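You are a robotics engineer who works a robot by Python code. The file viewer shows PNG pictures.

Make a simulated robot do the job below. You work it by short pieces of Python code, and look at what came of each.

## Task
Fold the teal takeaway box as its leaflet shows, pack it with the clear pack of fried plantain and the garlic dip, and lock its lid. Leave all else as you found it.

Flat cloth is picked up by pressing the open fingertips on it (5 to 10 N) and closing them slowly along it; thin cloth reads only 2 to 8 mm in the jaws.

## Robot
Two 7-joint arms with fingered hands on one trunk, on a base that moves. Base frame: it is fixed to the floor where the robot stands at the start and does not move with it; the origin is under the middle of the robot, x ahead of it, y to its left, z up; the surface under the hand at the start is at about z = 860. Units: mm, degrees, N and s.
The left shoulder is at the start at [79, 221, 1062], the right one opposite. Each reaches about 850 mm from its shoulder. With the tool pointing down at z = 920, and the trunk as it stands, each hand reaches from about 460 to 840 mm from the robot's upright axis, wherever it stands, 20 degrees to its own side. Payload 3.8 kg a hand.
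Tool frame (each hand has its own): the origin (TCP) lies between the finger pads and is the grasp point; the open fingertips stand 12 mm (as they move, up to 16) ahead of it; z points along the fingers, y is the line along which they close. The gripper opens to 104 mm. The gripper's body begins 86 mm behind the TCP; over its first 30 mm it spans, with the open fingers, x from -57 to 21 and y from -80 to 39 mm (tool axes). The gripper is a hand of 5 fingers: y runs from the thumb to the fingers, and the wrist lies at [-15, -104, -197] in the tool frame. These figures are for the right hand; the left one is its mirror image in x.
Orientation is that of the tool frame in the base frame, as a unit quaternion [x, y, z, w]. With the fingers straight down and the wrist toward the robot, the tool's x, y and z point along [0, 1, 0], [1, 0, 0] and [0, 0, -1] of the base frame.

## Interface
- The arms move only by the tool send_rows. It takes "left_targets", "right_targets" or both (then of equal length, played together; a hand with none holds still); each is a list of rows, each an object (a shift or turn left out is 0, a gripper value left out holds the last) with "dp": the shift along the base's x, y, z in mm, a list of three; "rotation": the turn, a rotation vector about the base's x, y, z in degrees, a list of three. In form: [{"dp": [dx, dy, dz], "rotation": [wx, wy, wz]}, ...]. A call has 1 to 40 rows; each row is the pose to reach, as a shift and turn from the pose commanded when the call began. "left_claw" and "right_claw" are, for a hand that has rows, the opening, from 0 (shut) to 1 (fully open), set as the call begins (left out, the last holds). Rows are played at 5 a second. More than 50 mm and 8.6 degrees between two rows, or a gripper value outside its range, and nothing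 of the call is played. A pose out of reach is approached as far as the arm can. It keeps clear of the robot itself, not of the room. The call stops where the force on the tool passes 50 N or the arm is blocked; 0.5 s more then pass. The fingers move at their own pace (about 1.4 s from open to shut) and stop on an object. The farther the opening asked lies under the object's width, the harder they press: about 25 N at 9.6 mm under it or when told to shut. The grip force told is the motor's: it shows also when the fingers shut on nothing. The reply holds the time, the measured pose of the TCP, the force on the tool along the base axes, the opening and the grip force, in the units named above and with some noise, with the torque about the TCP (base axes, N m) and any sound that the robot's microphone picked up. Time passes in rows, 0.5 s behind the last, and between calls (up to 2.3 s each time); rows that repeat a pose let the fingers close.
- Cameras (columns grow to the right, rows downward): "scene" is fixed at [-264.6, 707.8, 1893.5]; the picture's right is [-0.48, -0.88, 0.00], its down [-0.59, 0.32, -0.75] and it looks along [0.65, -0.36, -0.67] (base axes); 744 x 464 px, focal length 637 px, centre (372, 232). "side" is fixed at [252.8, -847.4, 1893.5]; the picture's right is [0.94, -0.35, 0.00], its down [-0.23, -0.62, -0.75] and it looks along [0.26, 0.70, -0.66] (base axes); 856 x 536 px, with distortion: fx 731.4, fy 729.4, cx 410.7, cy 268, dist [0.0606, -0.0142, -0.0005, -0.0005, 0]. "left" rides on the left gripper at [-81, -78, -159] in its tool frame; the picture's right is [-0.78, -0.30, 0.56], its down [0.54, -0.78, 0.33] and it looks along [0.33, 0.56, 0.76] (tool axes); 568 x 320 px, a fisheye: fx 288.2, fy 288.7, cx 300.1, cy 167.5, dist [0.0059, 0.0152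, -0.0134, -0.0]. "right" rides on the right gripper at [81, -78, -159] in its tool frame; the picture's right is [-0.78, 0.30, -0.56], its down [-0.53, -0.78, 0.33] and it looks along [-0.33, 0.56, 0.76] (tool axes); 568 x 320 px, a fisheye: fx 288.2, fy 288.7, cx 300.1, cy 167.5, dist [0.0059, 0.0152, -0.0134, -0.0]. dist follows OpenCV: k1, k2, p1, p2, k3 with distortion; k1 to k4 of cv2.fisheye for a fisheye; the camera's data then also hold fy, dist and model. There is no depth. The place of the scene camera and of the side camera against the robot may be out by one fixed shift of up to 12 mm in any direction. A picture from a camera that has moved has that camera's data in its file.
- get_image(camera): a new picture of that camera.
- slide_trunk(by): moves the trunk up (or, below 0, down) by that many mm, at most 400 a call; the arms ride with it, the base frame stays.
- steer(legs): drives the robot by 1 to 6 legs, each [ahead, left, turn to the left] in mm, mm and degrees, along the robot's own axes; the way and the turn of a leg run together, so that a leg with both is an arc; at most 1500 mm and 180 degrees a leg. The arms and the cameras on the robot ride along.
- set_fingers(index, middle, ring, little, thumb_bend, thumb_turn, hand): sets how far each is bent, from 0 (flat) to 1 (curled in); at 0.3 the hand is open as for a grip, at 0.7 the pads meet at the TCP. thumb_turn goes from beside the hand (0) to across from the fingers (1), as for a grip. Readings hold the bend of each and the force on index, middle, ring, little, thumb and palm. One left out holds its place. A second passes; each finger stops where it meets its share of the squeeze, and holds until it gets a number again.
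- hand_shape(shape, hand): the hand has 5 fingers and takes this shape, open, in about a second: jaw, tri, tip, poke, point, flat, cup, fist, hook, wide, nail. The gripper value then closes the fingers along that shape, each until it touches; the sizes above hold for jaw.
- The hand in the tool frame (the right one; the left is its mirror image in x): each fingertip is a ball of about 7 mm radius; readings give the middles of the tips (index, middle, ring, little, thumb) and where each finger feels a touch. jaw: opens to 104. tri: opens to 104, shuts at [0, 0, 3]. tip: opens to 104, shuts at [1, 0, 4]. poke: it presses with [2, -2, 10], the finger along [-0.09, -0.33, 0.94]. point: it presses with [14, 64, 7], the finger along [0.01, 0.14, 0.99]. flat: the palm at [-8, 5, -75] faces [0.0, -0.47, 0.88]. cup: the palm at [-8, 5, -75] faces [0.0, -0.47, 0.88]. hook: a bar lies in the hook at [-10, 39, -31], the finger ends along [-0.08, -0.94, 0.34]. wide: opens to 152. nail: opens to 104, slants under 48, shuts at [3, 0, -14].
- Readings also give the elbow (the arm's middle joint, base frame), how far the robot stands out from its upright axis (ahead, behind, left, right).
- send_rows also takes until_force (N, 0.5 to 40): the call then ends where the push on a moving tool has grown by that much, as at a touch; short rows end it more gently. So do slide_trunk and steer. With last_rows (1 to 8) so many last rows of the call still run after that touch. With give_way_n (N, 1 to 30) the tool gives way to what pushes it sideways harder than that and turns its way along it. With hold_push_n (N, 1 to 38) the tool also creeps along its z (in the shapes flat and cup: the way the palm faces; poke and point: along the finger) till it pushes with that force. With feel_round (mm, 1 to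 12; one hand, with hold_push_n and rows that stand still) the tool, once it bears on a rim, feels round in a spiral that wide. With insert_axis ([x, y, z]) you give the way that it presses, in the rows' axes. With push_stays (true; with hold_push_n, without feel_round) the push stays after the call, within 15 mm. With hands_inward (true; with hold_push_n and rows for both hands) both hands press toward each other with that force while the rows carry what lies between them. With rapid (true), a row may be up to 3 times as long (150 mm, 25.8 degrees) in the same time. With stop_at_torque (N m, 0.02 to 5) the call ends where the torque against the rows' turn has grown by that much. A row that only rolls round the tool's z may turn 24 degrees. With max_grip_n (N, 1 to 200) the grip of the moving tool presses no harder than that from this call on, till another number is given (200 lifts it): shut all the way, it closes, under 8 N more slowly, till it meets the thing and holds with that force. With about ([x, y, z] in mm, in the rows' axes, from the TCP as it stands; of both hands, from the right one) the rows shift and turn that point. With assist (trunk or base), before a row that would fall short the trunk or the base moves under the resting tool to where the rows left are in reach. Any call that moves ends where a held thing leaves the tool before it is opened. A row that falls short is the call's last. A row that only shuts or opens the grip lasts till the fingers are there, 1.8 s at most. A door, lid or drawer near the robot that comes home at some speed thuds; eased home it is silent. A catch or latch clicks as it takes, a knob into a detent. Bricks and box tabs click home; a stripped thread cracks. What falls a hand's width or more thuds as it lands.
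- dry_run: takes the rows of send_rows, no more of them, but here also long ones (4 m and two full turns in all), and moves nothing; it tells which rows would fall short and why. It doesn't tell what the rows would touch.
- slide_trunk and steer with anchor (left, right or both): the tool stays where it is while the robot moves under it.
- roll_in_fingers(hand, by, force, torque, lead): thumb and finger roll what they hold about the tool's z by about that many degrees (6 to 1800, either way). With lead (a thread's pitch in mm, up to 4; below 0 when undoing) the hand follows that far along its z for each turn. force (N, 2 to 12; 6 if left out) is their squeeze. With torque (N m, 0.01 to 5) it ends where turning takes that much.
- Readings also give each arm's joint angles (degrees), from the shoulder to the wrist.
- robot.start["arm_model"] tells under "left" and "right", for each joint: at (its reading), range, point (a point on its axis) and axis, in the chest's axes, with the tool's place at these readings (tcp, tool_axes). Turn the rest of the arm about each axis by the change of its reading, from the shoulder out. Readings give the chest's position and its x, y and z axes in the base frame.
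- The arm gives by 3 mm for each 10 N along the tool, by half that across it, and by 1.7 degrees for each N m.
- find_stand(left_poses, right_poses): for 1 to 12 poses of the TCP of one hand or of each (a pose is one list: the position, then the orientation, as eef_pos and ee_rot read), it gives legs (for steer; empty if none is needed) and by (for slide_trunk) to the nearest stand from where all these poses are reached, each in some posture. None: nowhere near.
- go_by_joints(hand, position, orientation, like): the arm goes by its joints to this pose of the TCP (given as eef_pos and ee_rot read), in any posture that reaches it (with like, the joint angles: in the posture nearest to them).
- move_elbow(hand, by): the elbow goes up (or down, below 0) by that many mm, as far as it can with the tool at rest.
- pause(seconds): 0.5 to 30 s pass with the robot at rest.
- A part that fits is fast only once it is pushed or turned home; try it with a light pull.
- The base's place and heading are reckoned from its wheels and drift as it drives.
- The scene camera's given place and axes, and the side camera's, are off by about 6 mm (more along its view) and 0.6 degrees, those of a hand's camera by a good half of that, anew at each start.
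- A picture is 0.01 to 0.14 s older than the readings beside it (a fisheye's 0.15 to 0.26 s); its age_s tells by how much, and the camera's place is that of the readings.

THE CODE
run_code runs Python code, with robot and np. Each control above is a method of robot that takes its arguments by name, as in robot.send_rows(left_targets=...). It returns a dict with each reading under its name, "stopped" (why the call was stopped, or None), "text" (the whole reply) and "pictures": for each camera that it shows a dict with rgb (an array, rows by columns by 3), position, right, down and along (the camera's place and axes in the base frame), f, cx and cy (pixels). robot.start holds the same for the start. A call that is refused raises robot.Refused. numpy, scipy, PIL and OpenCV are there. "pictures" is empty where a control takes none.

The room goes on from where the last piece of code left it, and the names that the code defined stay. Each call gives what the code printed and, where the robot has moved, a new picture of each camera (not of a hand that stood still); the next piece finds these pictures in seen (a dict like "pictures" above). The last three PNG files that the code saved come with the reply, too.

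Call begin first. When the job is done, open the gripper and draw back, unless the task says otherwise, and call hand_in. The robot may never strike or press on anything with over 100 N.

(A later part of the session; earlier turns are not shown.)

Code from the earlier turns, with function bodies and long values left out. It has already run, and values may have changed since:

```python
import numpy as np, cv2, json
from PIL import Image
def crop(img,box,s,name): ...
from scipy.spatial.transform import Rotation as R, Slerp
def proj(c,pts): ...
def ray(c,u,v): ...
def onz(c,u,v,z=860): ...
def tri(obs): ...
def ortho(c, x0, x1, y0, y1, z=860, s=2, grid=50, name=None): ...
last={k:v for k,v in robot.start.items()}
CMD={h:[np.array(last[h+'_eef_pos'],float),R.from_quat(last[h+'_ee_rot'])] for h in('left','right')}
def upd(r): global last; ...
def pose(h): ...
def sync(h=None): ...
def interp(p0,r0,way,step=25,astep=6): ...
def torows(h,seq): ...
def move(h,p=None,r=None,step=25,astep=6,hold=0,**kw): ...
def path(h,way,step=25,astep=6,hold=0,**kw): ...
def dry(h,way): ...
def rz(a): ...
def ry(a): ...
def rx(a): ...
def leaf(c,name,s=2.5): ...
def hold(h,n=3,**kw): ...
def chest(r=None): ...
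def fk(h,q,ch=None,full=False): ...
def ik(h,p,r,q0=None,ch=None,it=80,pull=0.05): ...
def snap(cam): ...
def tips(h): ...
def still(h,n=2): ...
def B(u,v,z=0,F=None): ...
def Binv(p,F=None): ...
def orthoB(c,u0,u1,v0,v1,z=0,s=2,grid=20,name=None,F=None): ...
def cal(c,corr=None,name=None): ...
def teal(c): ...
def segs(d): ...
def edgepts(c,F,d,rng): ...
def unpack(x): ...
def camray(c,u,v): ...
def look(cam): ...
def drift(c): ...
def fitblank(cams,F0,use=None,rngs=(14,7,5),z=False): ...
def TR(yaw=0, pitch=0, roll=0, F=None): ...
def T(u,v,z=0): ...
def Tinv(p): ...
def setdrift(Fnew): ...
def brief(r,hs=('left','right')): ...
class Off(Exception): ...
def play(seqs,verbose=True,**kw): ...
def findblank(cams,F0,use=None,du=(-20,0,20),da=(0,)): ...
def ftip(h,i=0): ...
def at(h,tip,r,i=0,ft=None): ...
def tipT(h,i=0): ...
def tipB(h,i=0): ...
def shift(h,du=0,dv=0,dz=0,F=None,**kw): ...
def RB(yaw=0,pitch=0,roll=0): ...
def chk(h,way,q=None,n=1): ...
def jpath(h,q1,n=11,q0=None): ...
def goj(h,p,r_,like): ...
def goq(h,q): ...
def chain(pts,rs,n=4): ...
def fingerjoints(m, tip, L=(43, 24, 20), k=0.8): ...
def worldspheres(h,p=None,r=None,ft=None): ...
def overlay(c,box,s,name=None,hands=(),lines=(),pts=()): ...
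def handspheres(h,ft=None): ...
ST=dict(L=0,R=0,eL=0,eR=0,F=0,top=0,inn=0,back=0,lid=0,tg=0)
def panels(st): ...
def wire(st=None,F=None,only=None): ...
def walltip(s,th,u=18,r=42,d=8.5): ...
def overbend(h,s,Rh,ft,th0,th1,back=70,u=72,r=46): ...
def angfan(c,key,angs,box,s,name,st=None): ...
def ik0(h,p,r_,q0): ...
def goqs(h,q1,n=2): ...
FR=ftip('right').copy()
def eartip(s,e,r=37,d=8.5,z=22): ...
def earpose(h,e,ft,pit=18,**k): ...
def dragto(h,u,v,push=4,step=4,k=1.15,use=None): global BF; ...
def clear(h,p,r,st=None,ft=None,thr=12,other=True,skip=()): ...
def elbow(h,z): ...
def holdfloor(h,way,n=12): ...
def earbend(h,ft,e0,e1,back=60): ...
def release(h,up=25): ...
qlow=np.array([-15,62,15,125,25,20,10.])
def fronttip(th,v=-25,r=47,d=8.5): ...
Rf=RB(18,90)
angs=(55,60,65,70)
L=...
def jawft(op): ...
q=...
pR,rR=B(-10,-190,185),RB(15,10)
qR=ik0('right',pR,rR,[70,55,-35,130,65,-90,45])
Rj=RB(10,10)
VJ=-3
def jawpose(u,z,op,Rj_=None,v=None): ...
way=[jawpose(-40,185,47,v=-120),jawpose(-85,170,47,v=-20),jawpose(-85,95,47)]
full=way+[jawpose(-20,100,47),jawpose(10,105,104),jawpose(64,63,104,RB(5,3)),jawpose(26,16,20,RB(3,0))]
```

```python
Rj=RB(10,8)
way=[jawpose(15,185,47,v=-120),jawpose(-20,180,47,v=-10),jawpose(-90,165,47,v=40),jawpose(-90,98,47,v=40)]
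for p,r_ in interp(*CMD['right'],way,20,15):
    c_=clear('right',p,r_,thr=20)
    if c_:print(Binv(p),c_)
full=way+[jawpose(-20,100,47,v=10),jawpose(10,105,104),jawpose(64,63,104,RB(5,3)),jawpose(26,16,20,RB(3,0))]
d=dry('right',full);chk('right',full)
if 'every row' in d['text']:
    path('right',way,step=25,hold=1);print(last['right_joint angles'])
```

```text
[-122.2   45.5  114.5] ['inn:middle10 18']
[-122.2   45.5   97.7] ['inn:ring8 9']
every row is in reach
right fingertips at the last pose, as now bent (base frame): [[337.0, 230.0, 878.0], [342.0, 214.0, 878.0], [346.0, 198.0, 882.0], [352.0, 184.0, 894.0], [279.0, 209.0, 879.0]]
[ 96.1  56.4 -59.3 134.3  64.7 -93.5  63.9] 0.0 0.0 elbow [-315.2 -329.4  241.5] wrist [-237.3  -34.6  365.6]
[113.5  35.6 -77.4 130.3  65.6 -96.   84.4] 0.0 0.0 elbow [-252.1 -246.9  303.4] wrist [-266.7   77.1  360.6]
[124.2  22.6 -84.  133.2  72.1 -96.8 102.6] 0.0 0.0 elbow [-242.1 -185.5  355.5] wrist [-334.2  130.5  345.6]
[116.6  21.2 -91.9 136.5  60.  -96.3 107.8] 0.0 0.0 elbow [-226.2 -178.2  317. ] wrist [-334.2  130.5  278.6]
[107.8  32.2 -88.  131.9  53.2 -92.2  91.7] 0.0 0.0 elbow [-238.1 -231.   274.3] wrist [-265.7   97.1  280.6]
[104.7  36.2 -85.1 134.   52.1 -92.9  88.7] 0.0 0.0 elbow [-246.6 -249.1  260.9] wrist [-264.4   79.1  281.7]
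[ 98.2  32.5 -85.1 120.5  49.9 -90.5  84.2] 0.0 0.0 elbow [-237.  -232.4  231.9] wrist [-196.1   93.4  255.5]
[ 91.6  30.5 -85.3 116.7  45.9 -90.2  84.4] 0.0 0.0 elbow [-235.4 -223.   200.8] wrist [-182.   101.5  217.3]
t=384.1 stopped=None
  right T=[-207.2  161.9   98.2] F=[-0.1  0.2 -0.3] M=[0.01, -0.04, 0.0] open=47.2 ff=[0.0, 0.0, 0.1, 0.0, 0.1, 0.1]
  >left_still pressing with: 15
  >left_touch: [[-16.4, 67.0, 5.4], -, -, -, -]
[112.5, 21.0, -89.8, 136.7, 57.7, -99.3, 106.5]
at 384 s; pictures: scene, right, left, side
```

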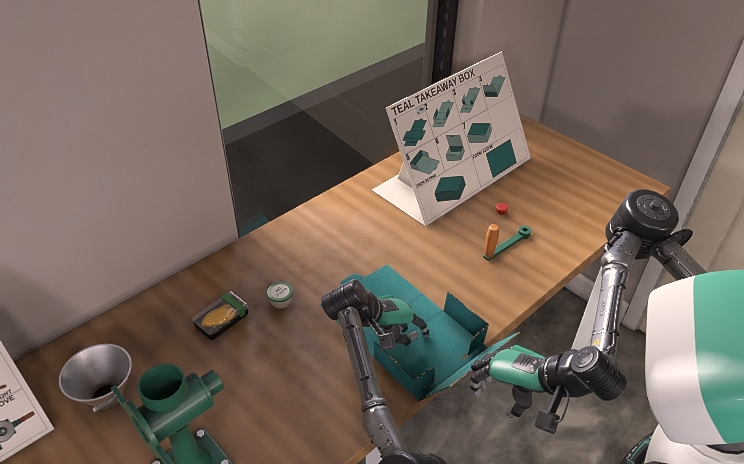

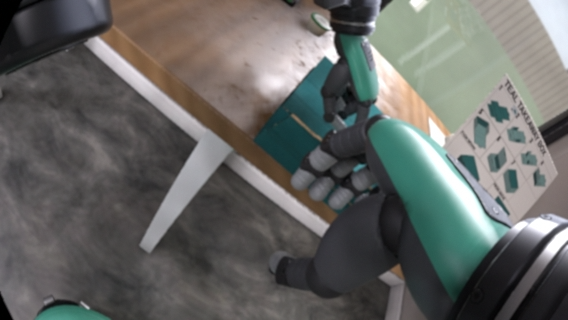

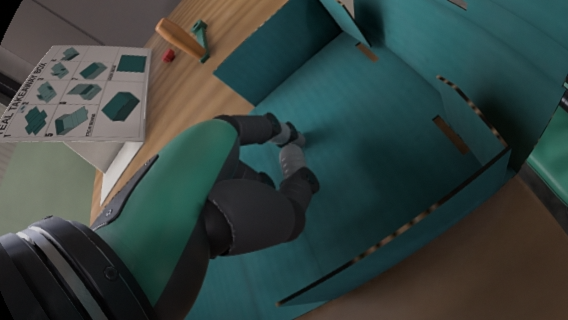

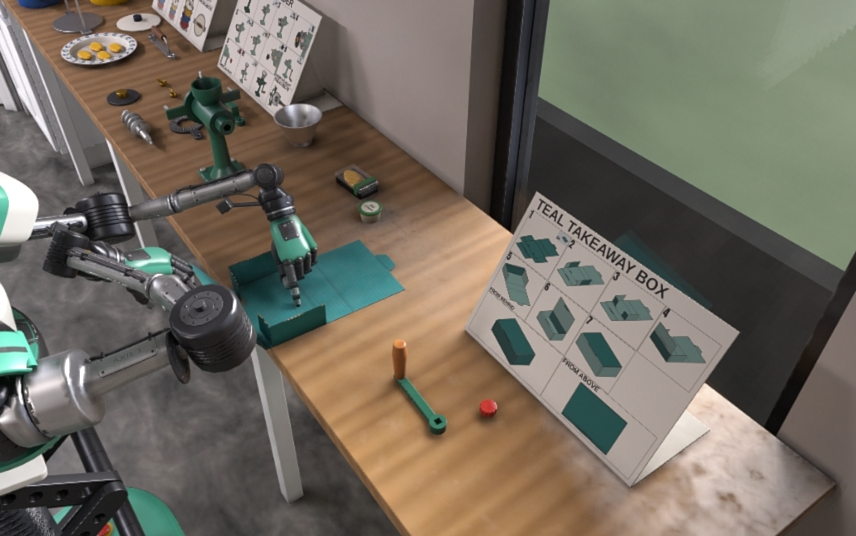

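```python
way=[jawpose(-128*np.cos(np.radians(a))-19,128*np.sin(np.radians(a))-15,47,v=40-(a-61)*1.0) for a in np.linspace(61,78,6)]
r=path('right',way,step=6,hold=1)
r=hold('right',5,right_claw=1.0);print(Binv(tips('right')))
def rolltip(ph,r=54,c=(11,55)):
    t=np.radians(ph);return c[0]+r*np.sin(t)-8.5*np.cos(t),c[1]+r*np.cos(t)+8.5*np.sin(t)
way=[jawpose(0,112,104,v=12)]+[jawpose(*rolltip(ph),104,v=8-(ph-12)*0.25) for ph in (12,20,30,40)]
r=path('right',way,step=5,hold=2);print(Binv(tips('right')))
overlay(look('side'),(190,200,400,380),5,'a.png',lines=wire({**ST,'F':102,'top':28}))
overlay(look('scene'),(350,270,560,440),5,'b.png',lines=wire({**ST,'F':102,'top':28}))
overlay(look('left'),(280,0,568,320),3.5,'c.png');
```

```text
t=387.0 stopped=None
  right T=[-162.6  142.7  110.9] F=[ 0.4 -0.2  0.2] M=[0.03, 0.0, 0.0] open=47.2 ff=[0.0, 0.2, 0.1, 0.0, 0.0, 0.0]
  >left_still pressing with: 15
  >left_touch: [[-16.0, 66.1, 4.2], -, -, -, -]
t=389.0 stopped=None
  right T=[-162.8  142.8  111. ] F=[-0.1  0.5  0.4] M=[0.01, 0.03, 0.01] open=103.9 ff=[0.0, 0.2, 0.0, 0.0, 0.0, 0.0]
  >left_mean force: [0.17, 0.99, 15.2]
  >left_still pressing with: 15
  >left_touch: [[-16.7, 67.8, 4.4], -, -, -, -]
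  >right_mean force: [-0.18, 0.09, -0.01]
[[ -22.3   45.   116.3]
 [ -17.7   29.   115.6]
 [ -14.7   11.4  119.5]
 [ -20.3   -3.9  135.8]
 [-136.3   18.6  100.5]]
t=392.2 stopped=None
  right T=[-108.7  113.7   98.8] F=[-1.   0.2  1.4] M=[-0.01, -0.08, 0.0] open=103.9 ff=[0.0, 1.1, 0.5, 0.0, 0.1, 0.1]
  >left_mean force: [0.15, 0.73, 15.25]
  >left_still pressing with: 15
  >left_touch: [[-15.4, 67.8, 4.6], -, -, -, -]
  >right_mean force: [-1.41, -0.05, 0.54]
  >right_touch: [-, [-16.3, 62.5, 12.3], [-32.8, 64.6, 7.2], -, -]
[[ 33.1  18.7 104.1]
 [ 37.8   2.6 103.4]
 [ 40.7 -14.6 107.8]
 [ 35.1 -30.3 123.6]
 [-80.8  -7.8  88.3]]
at 392 s; pictures: scene, right, left, side, a.png, b.png, c.png
```

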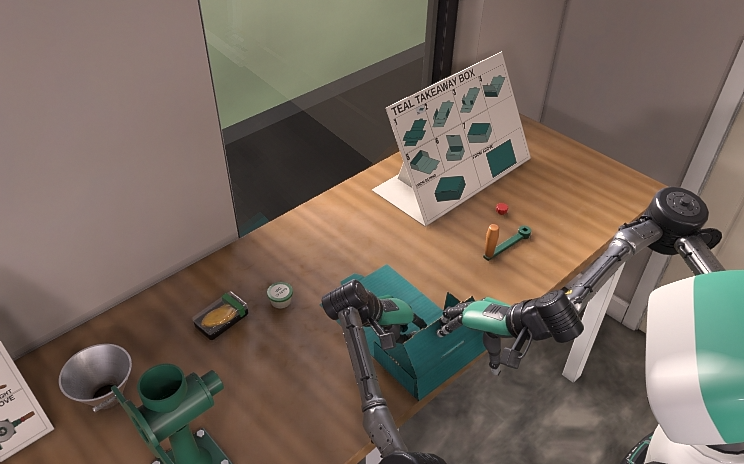

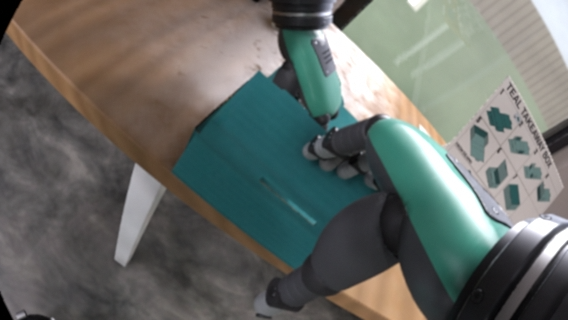

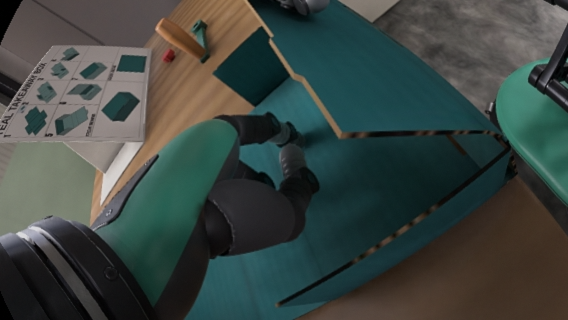

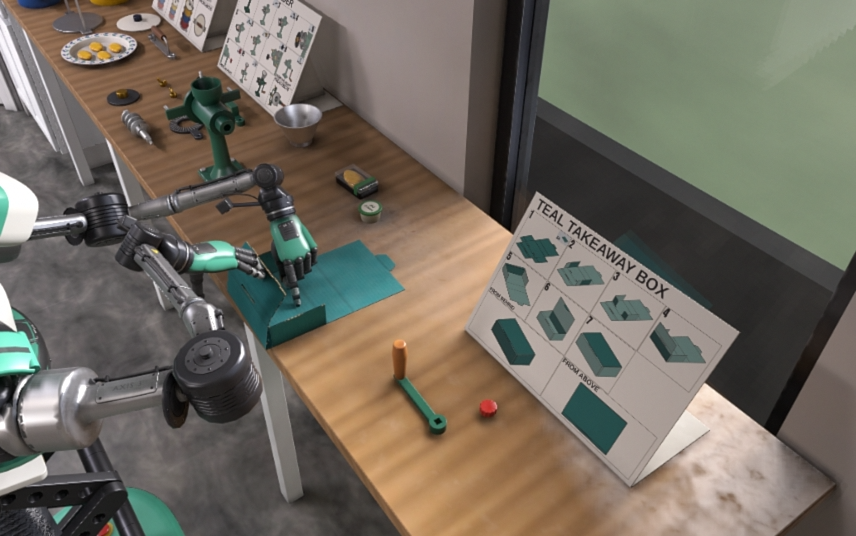

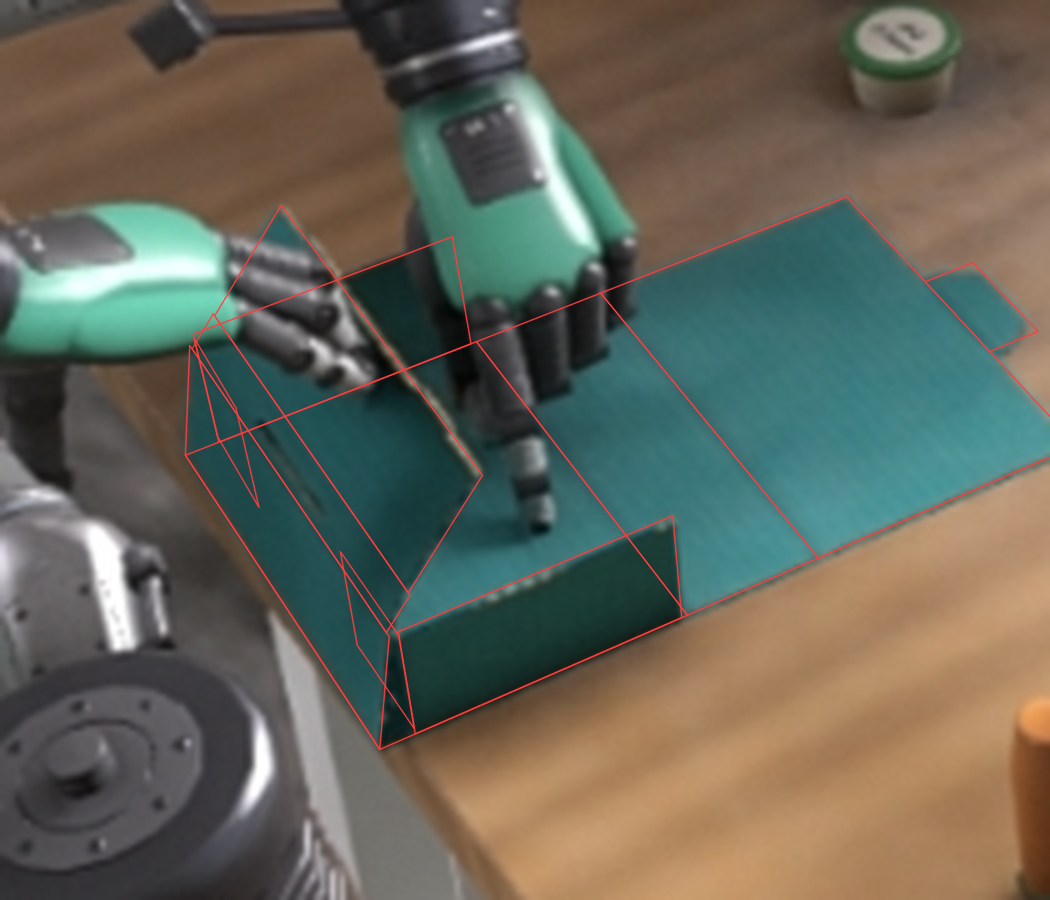

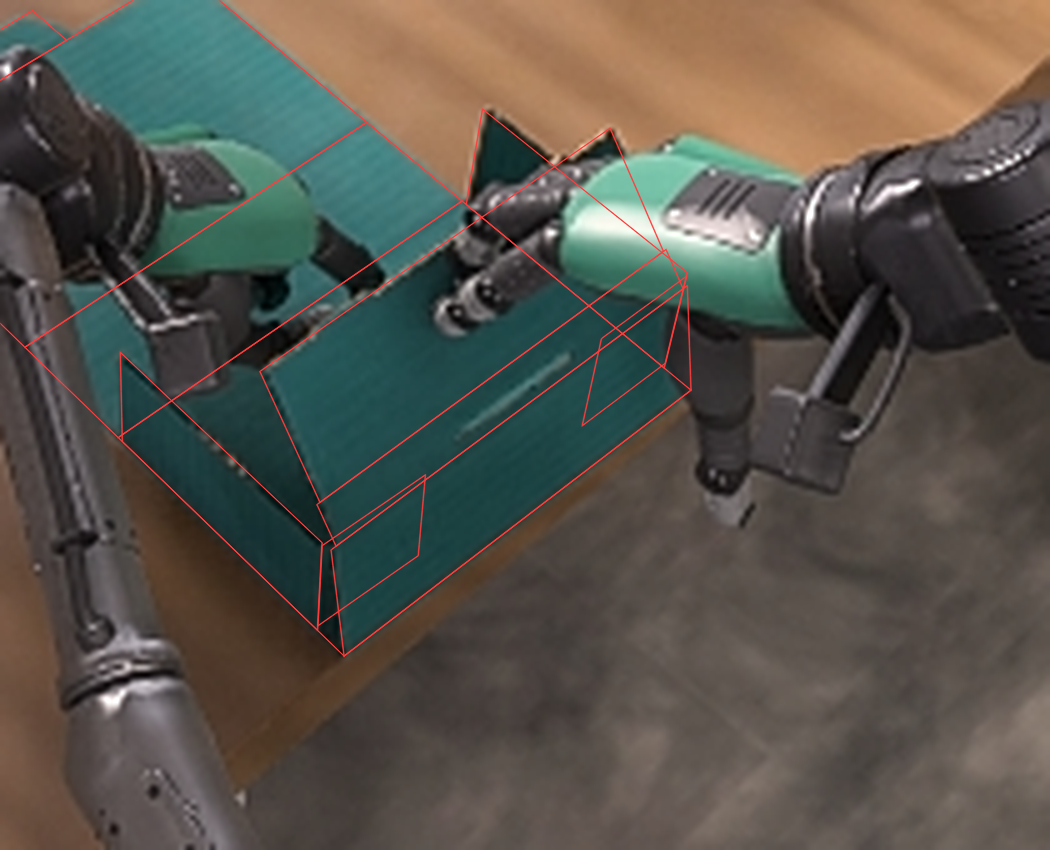

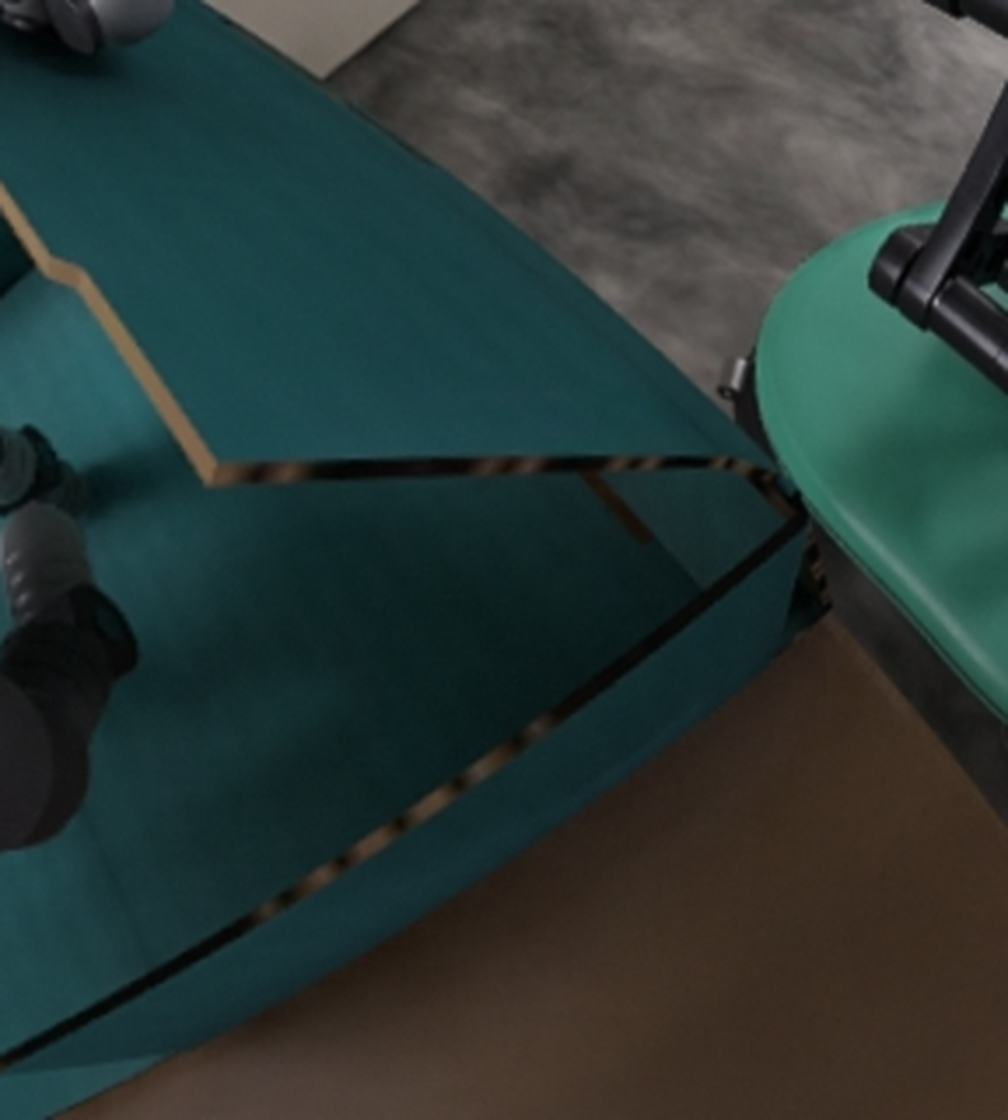

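```python
def Rmix(t): return RB(10-6*t,8-6*t)
way=[jawpose(*rolltip(ph),104,Rmix((ph-40)/50),v=1) for ph in (50,60,70)]
r=path('right',way,step=5,hold=2);print(Binv(tips('right'))[1])
assert max(r['right_finger forces'])<4
im1=overlay(look('left'),(280,0,568,320),2.5)
way=[jawpose(*rolltip(ph),104,Rmix((ph-40)/50),v=1) for ph in (80,90)]
r=path('right',way,step=5,hold=2);print(Binv(tips('right'))[1])
im2=overlay(look('left'),(280,0,568,320),2.5)
Image.fromarray(np.hstack([im1,im2])).save('c.png')
overlay(look('side'),(190,220,370,370),6,'a.png')
overlay(look('scene'),(350,270,560,440),5,'b.png');
```

```text
t=394.0 stopped=None
  right T=[-88.7 118.1  81. ] F=[-0.6  0.1  1.2] M=[0.01, -0.11, 0.04] open=103.8 ff=[0.0, 1.7, 0.0, 0.0, 0.0, 0.1]
  >left_mean force: [0.49, 0.75, 15.06]
  >left_still pressing with: 15
  >left_touch: [[-15.9, 66.6, 5.2], -, -, -, -]
  >right_mean force: [-1.5, 0.12, 1.17]
  >right_touch: [-, [-15.3, 61.8, 10.5], -, -, -]
[57.6  4.1 81.7]
t=395.3 stopped=None
  right T=[-80.7 117.3  66.7] F=[-0.  -0.5  0.8] M=[0.04, -0.09, -0.04] open=103.9 ff=[0.0, 1.6, 0.0, 0.1, 0.0, 0.0]
  >left_mean force: [0.5, 0.25, 15.14]
  >left_still pressing with: 15
  >left_touch: [[-15.7, 67.3, 5.2], -, -, -, -]
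  >right_mean force: [-0.4, -0.02, 1.93]
  >right_touch: [-, [-6.5, 62.9, 10.2], -, -, -]
[65.9  0.5 65.2]
at 395 s; pictures: scene, right, side, c.png, a.png, b.png
```

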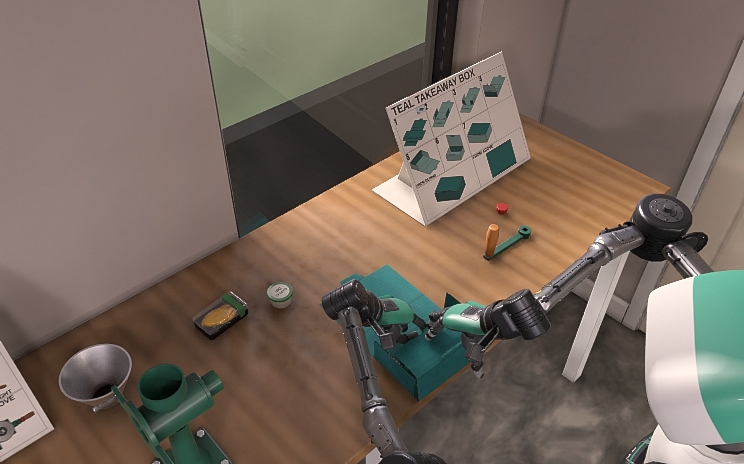

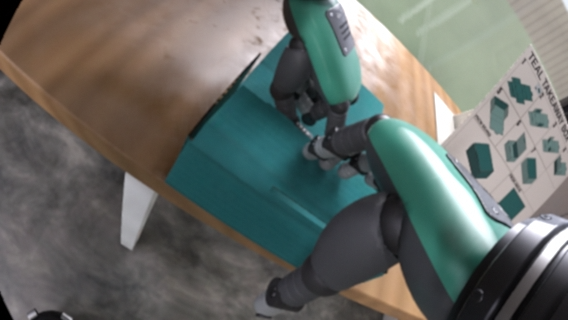

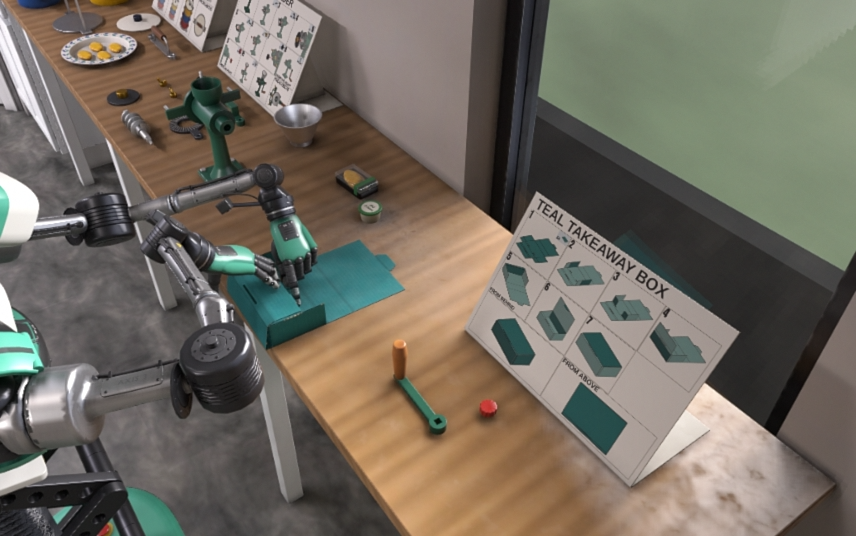

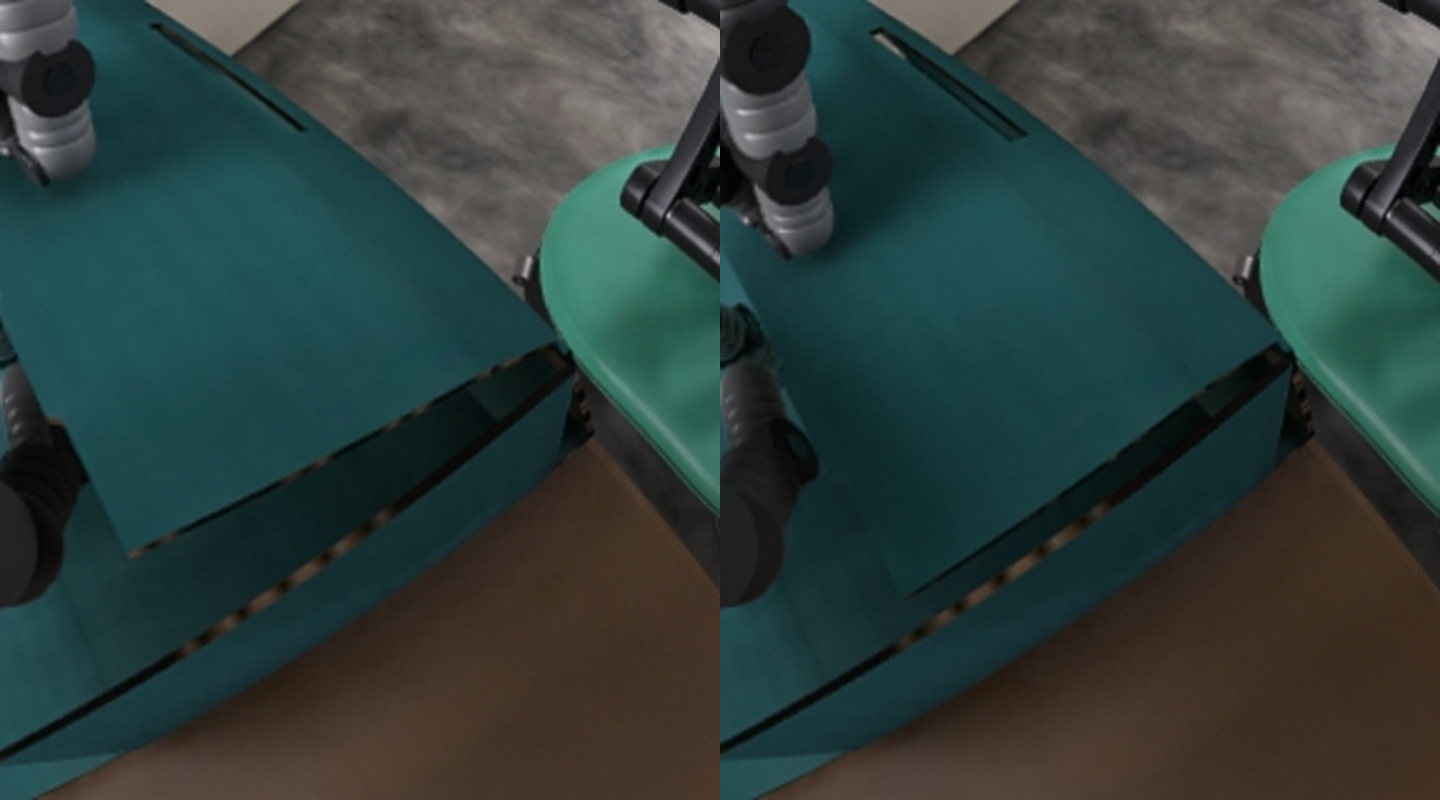

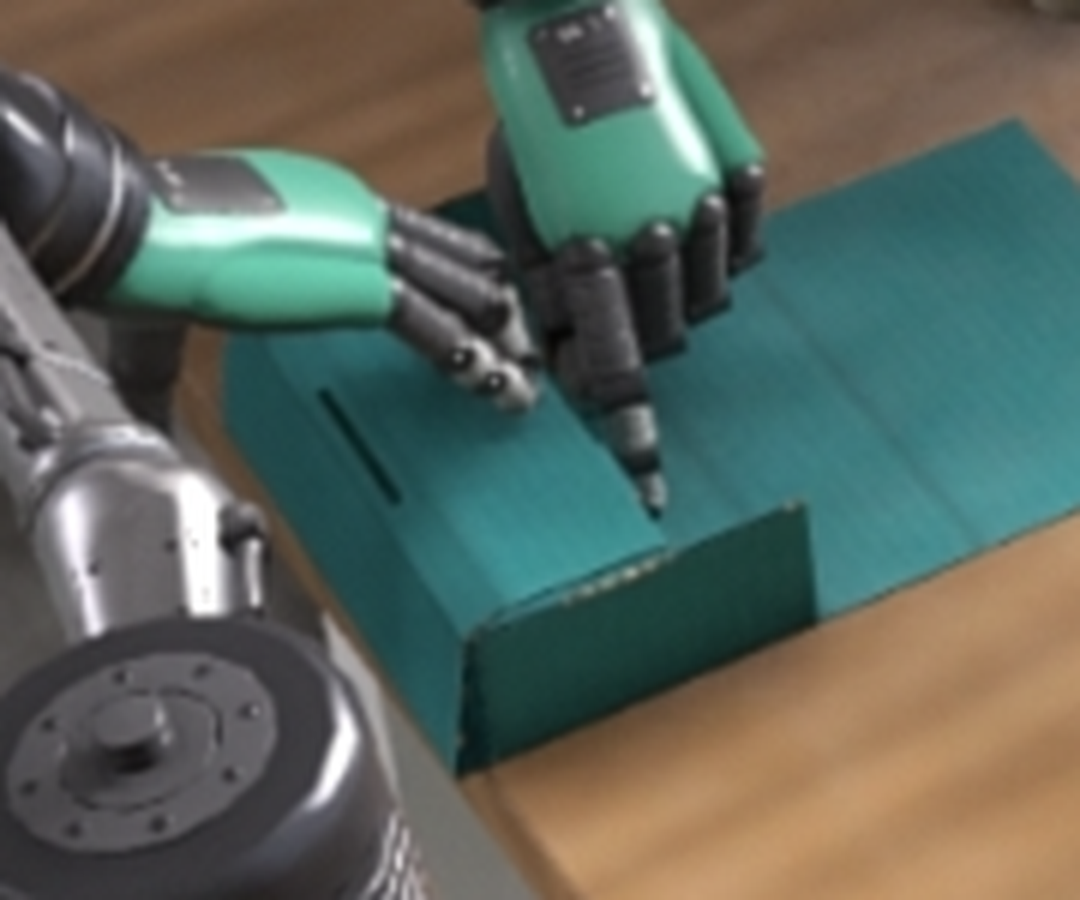

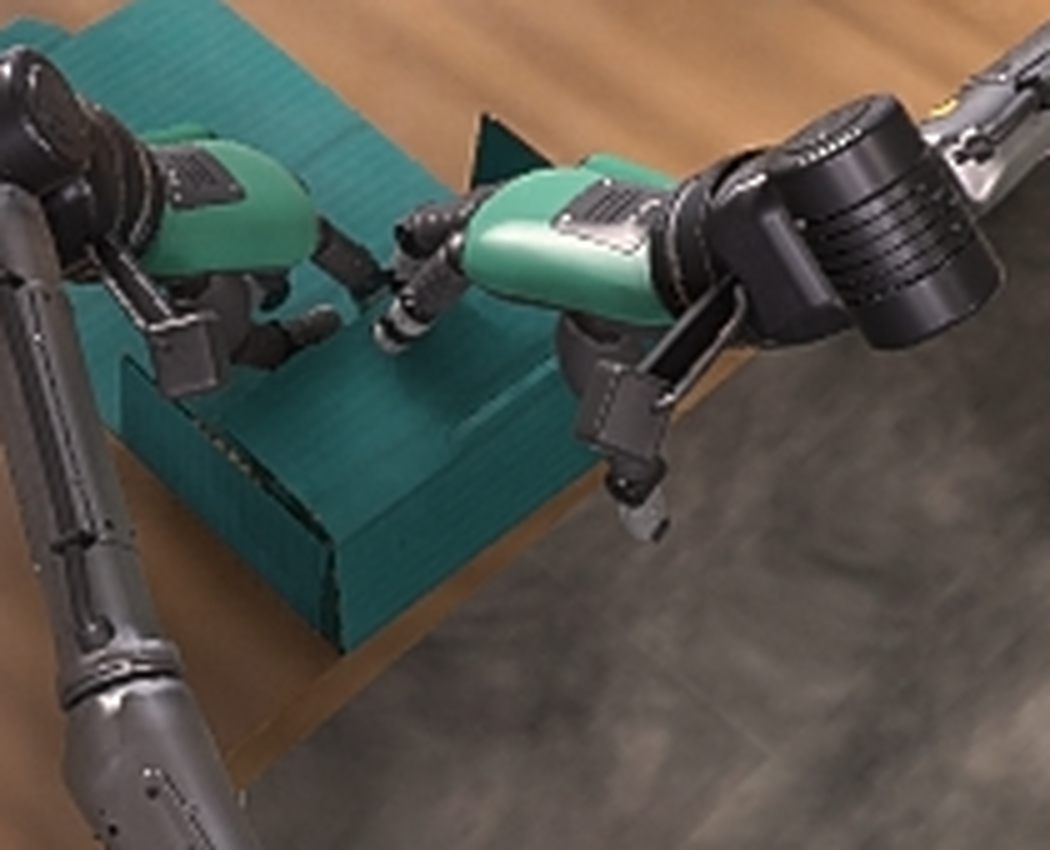

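```python
Rj=RB(3,0)
ims=[]
def jstep(u,z,op,n=4,pic=True,**kw):
    p,r_=jawpose(u,z,op,v=1)
    seq=interp(*CMD['right'],[(p,r_)],step=max(1e-3,np.linalg.norm(p-CMD['right'][0])/n+1e-3),astep=8)
    r=play({'right':seq+[seq[-1]]*3},right_claw=op/104,**kw)
    t=Binv(tips('right'));print('  mid',t[1],'thumb',t[4])
    if pic: ims.append(overlay(look('left'),(280,0,568,320),2.2))
    return r
r=jstep(63,50,104);assert max(r['right_finger forces'])<5
r=jstep(58,38,80);assert max(r['right_finger forces'])<5
Image.fromarray(np.hstack(ims)).save('c.png')
overlay(look('side'),(190,220,370,370),6,'a.png')
overlay(look('scene'),(350,270,560,440),5,'b.png');
```

```text
t=397.0 stopped=None
  right T=[-84.3 120.7  54.3] F=[1.  0.5 1.2] M=[0.05, -0.1, 0.01] open=103.8 ff=[0.2, 1.2, 0.0, 0.0, 0.0, 0.0]
  >left_mean force: [0.75, 0.53, 15.47]
  >left_still pressing with: 15
  >left_touch: [[-16.8, 67.6, 5.1], -, -, -, -]
  >right_mean force: [0.68, 0.38, 1.63]
  >right_touch: [[6.1, 55.7, 9.5], [-8.9, 59.7, 11.0], -, -, -]
  mid [61.5  3.  50. ] thumb [-58.5   7.6  52.3]
t=398.9 stopped=None
  right T=[-76.1 120.1  42.3] F=[0.3 1.1 1.4] M=[-0.01, -0.02, -0.01] open=79.1 ff=[0.2, 0.7, 0.1, 0.0, 0.0, 0.1]
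  >left_mean force: [-0.08, 0.98, 15.22]
  >left_still pressing with: 15
  >left_touch: [[-16.1, 66.5, 4.6], -, -, -, -]
  >right_mean force: [-0.11, -0.15, 0.9]
  >right_touch: [-, [-7.7, 45.7, 9.9], -, -, -]
  mid [57.3  1.7 38.5] thumb [-38.7   8.2  39.2]
at 399 s; pictures: scene, right, left, side, c.png, a.png, b.png
```

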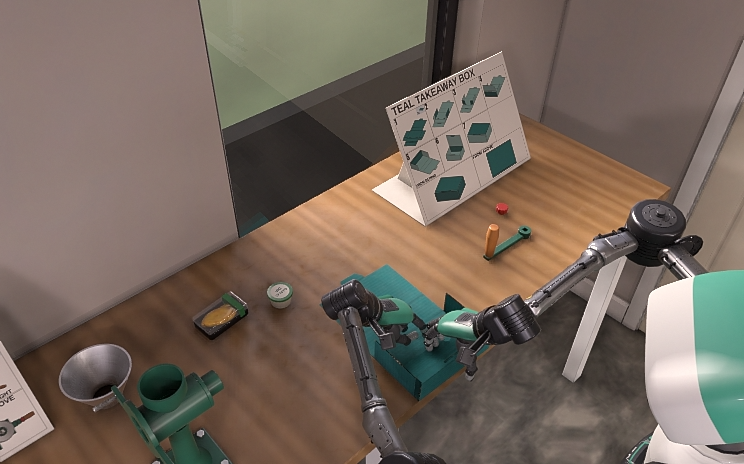

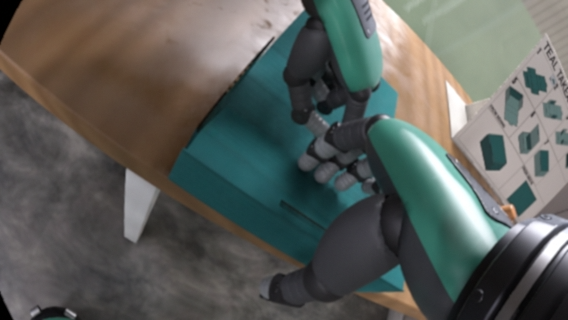

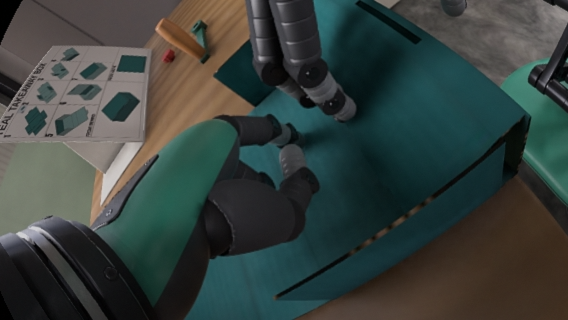

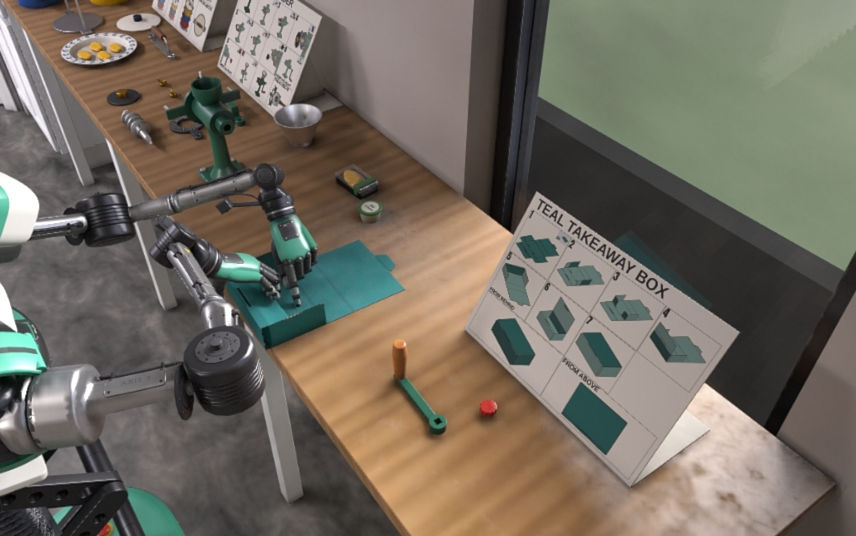

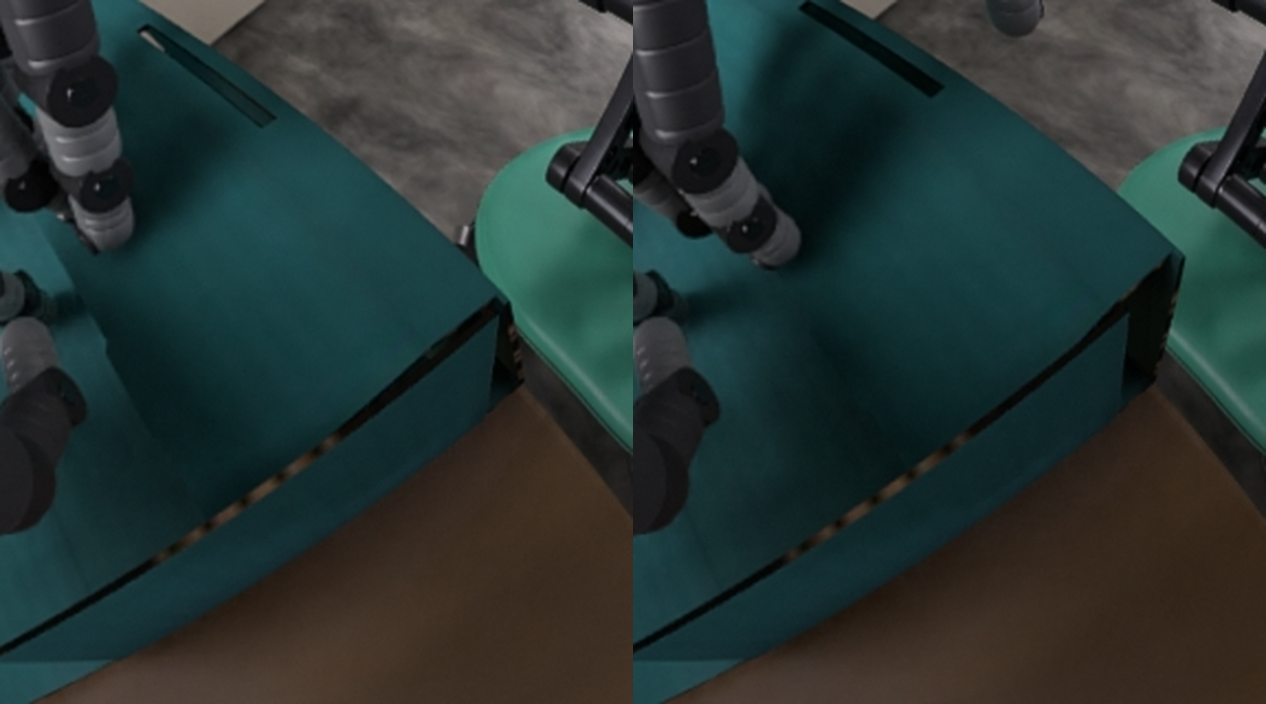

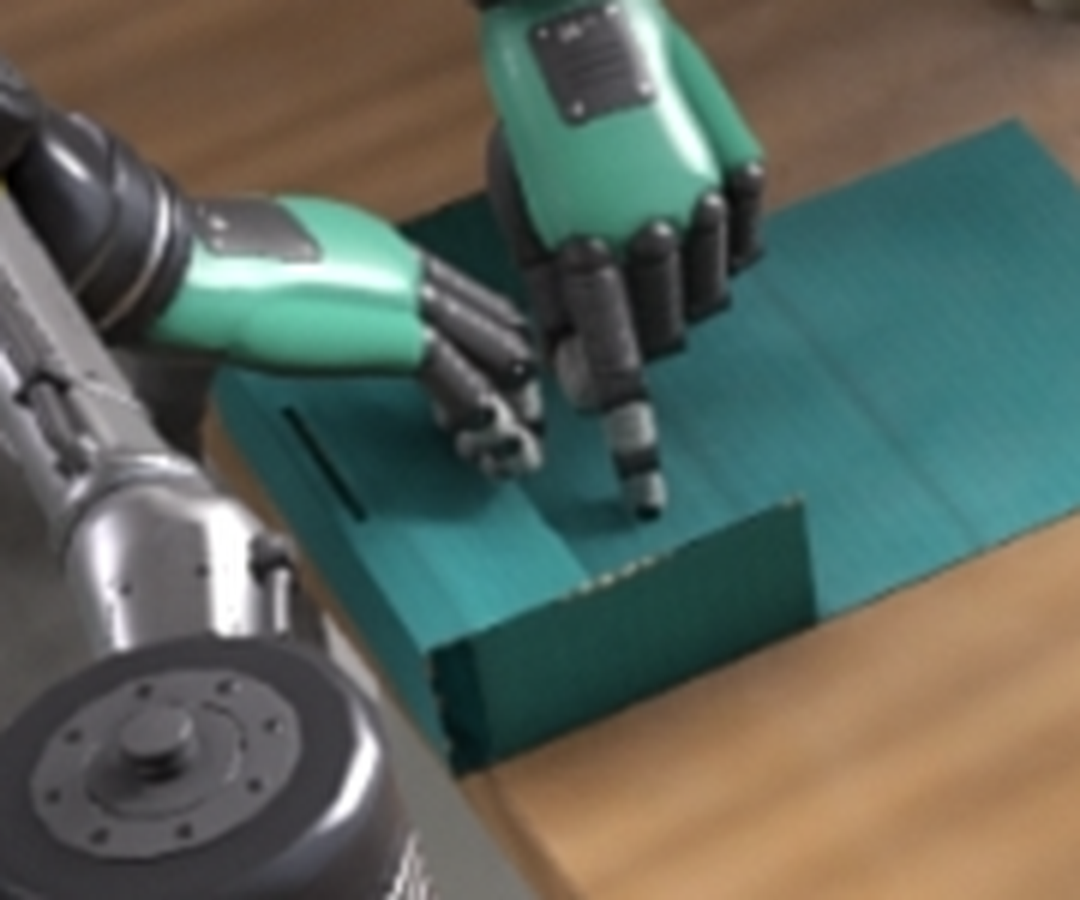

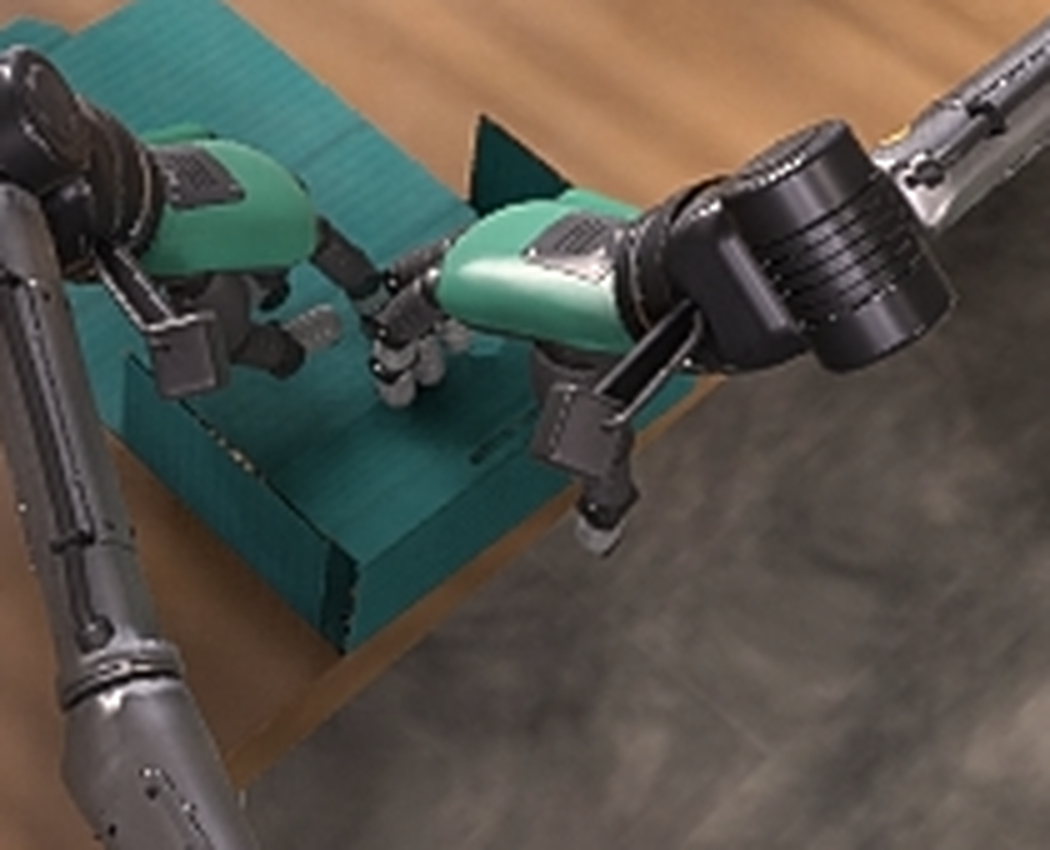

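```python
ims=[]
r=jstep(53,36,61,n=2,pic=False);assert max(r['right_finger forces'])<5
r=jstep(48,32.5,43,n=2);assert max(r['right_finger forces'])<5
r=jstep(41,25.5,35,n=3);assert max(r['right_finger forces'])<6
Image.fromarray(np.hstack(ims)).save('c.png')
overlay(look('side'),(190,220,370,370),6,'a.png')
overlay(look('scene'),(350,270,560,440),5,'b.png');
```

```text
t=400.4 stopped=None
  right T=[-72.2 120.3  40.4] F=[2.6 0.1 1.5] M=[0.06, -0.04, 0.01] open=60.1 ff=[0.9, 0.8, 0.1, 0.0, 0.1, 0.1]
  >left_mean force: [-0.01, 0.93, 15.05]
  >left_still pressing with: 15
  >left_touch: [[-17.0, 66.7, 4.2], -, -, -, -]
  >right_mean force: [1.51, 0.4, 1.07]
  >right_touch: [[6.1, 35.0, 9.0], [-7.1, 39.2, 11.8], -, -, -]
  mid [54.4  2.1 37. ] thumb [-21.2   9.   37. ]
t=402.0 stopped=None
  right T=[-68.2 121.4  37.3] F=[-0.7 -0.1 -0.6] M=[0.02, -0.05, -0.05] open=49.2 ff=[1.0, 0.7, 0.0, 0.1, 1.9, 0.1]
  >left_mean force: [-0.26, 0.24, 15.23]
  >left_still pressing with: 15
  >left_touch: [[-16.1, 65.8, 4.9], -, -, -, -]
  >right_mean force: [0.76, 0.15, 1.02]
  >right_touch: [[6.1, 31.2, 9.0], [-6.9, 34.0, 11.1], -, -, [-0.3, -20.3, 2.1]]
  mid [53.   3.2 33.4] thumb [-8.3 10.8 35.5]
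t=403.7 stopped=None
  right T=[-71.6 122.   30.9] F=[-2.2 -0.4  3.5] M=[0.01, 0.02, -0.02] open=34.0 ff=[1.0, 0.3, 0.0, 0.1, 3.2, 0.0]
  >left_mean force: [1.03, 0.45, 14.32]
  >left_still pressing with: 15
  >left_touch: [[-16.4, 65.8, 6.0], -, -, -, -]
  >right_mean force: [-4.95, -1.5, 3.78]
  >right_touch: [[6.0, 20.9, 6.2], [-11.5, 19.9, 6.3], -, -, [-0.1, -13.0, 3.2]]
  mid [41.4  3.5 27.6] thumb [-5.  11.5 28.4]
at 404 s; pictures: scene, right, side, c.png, a.png, b.png
```

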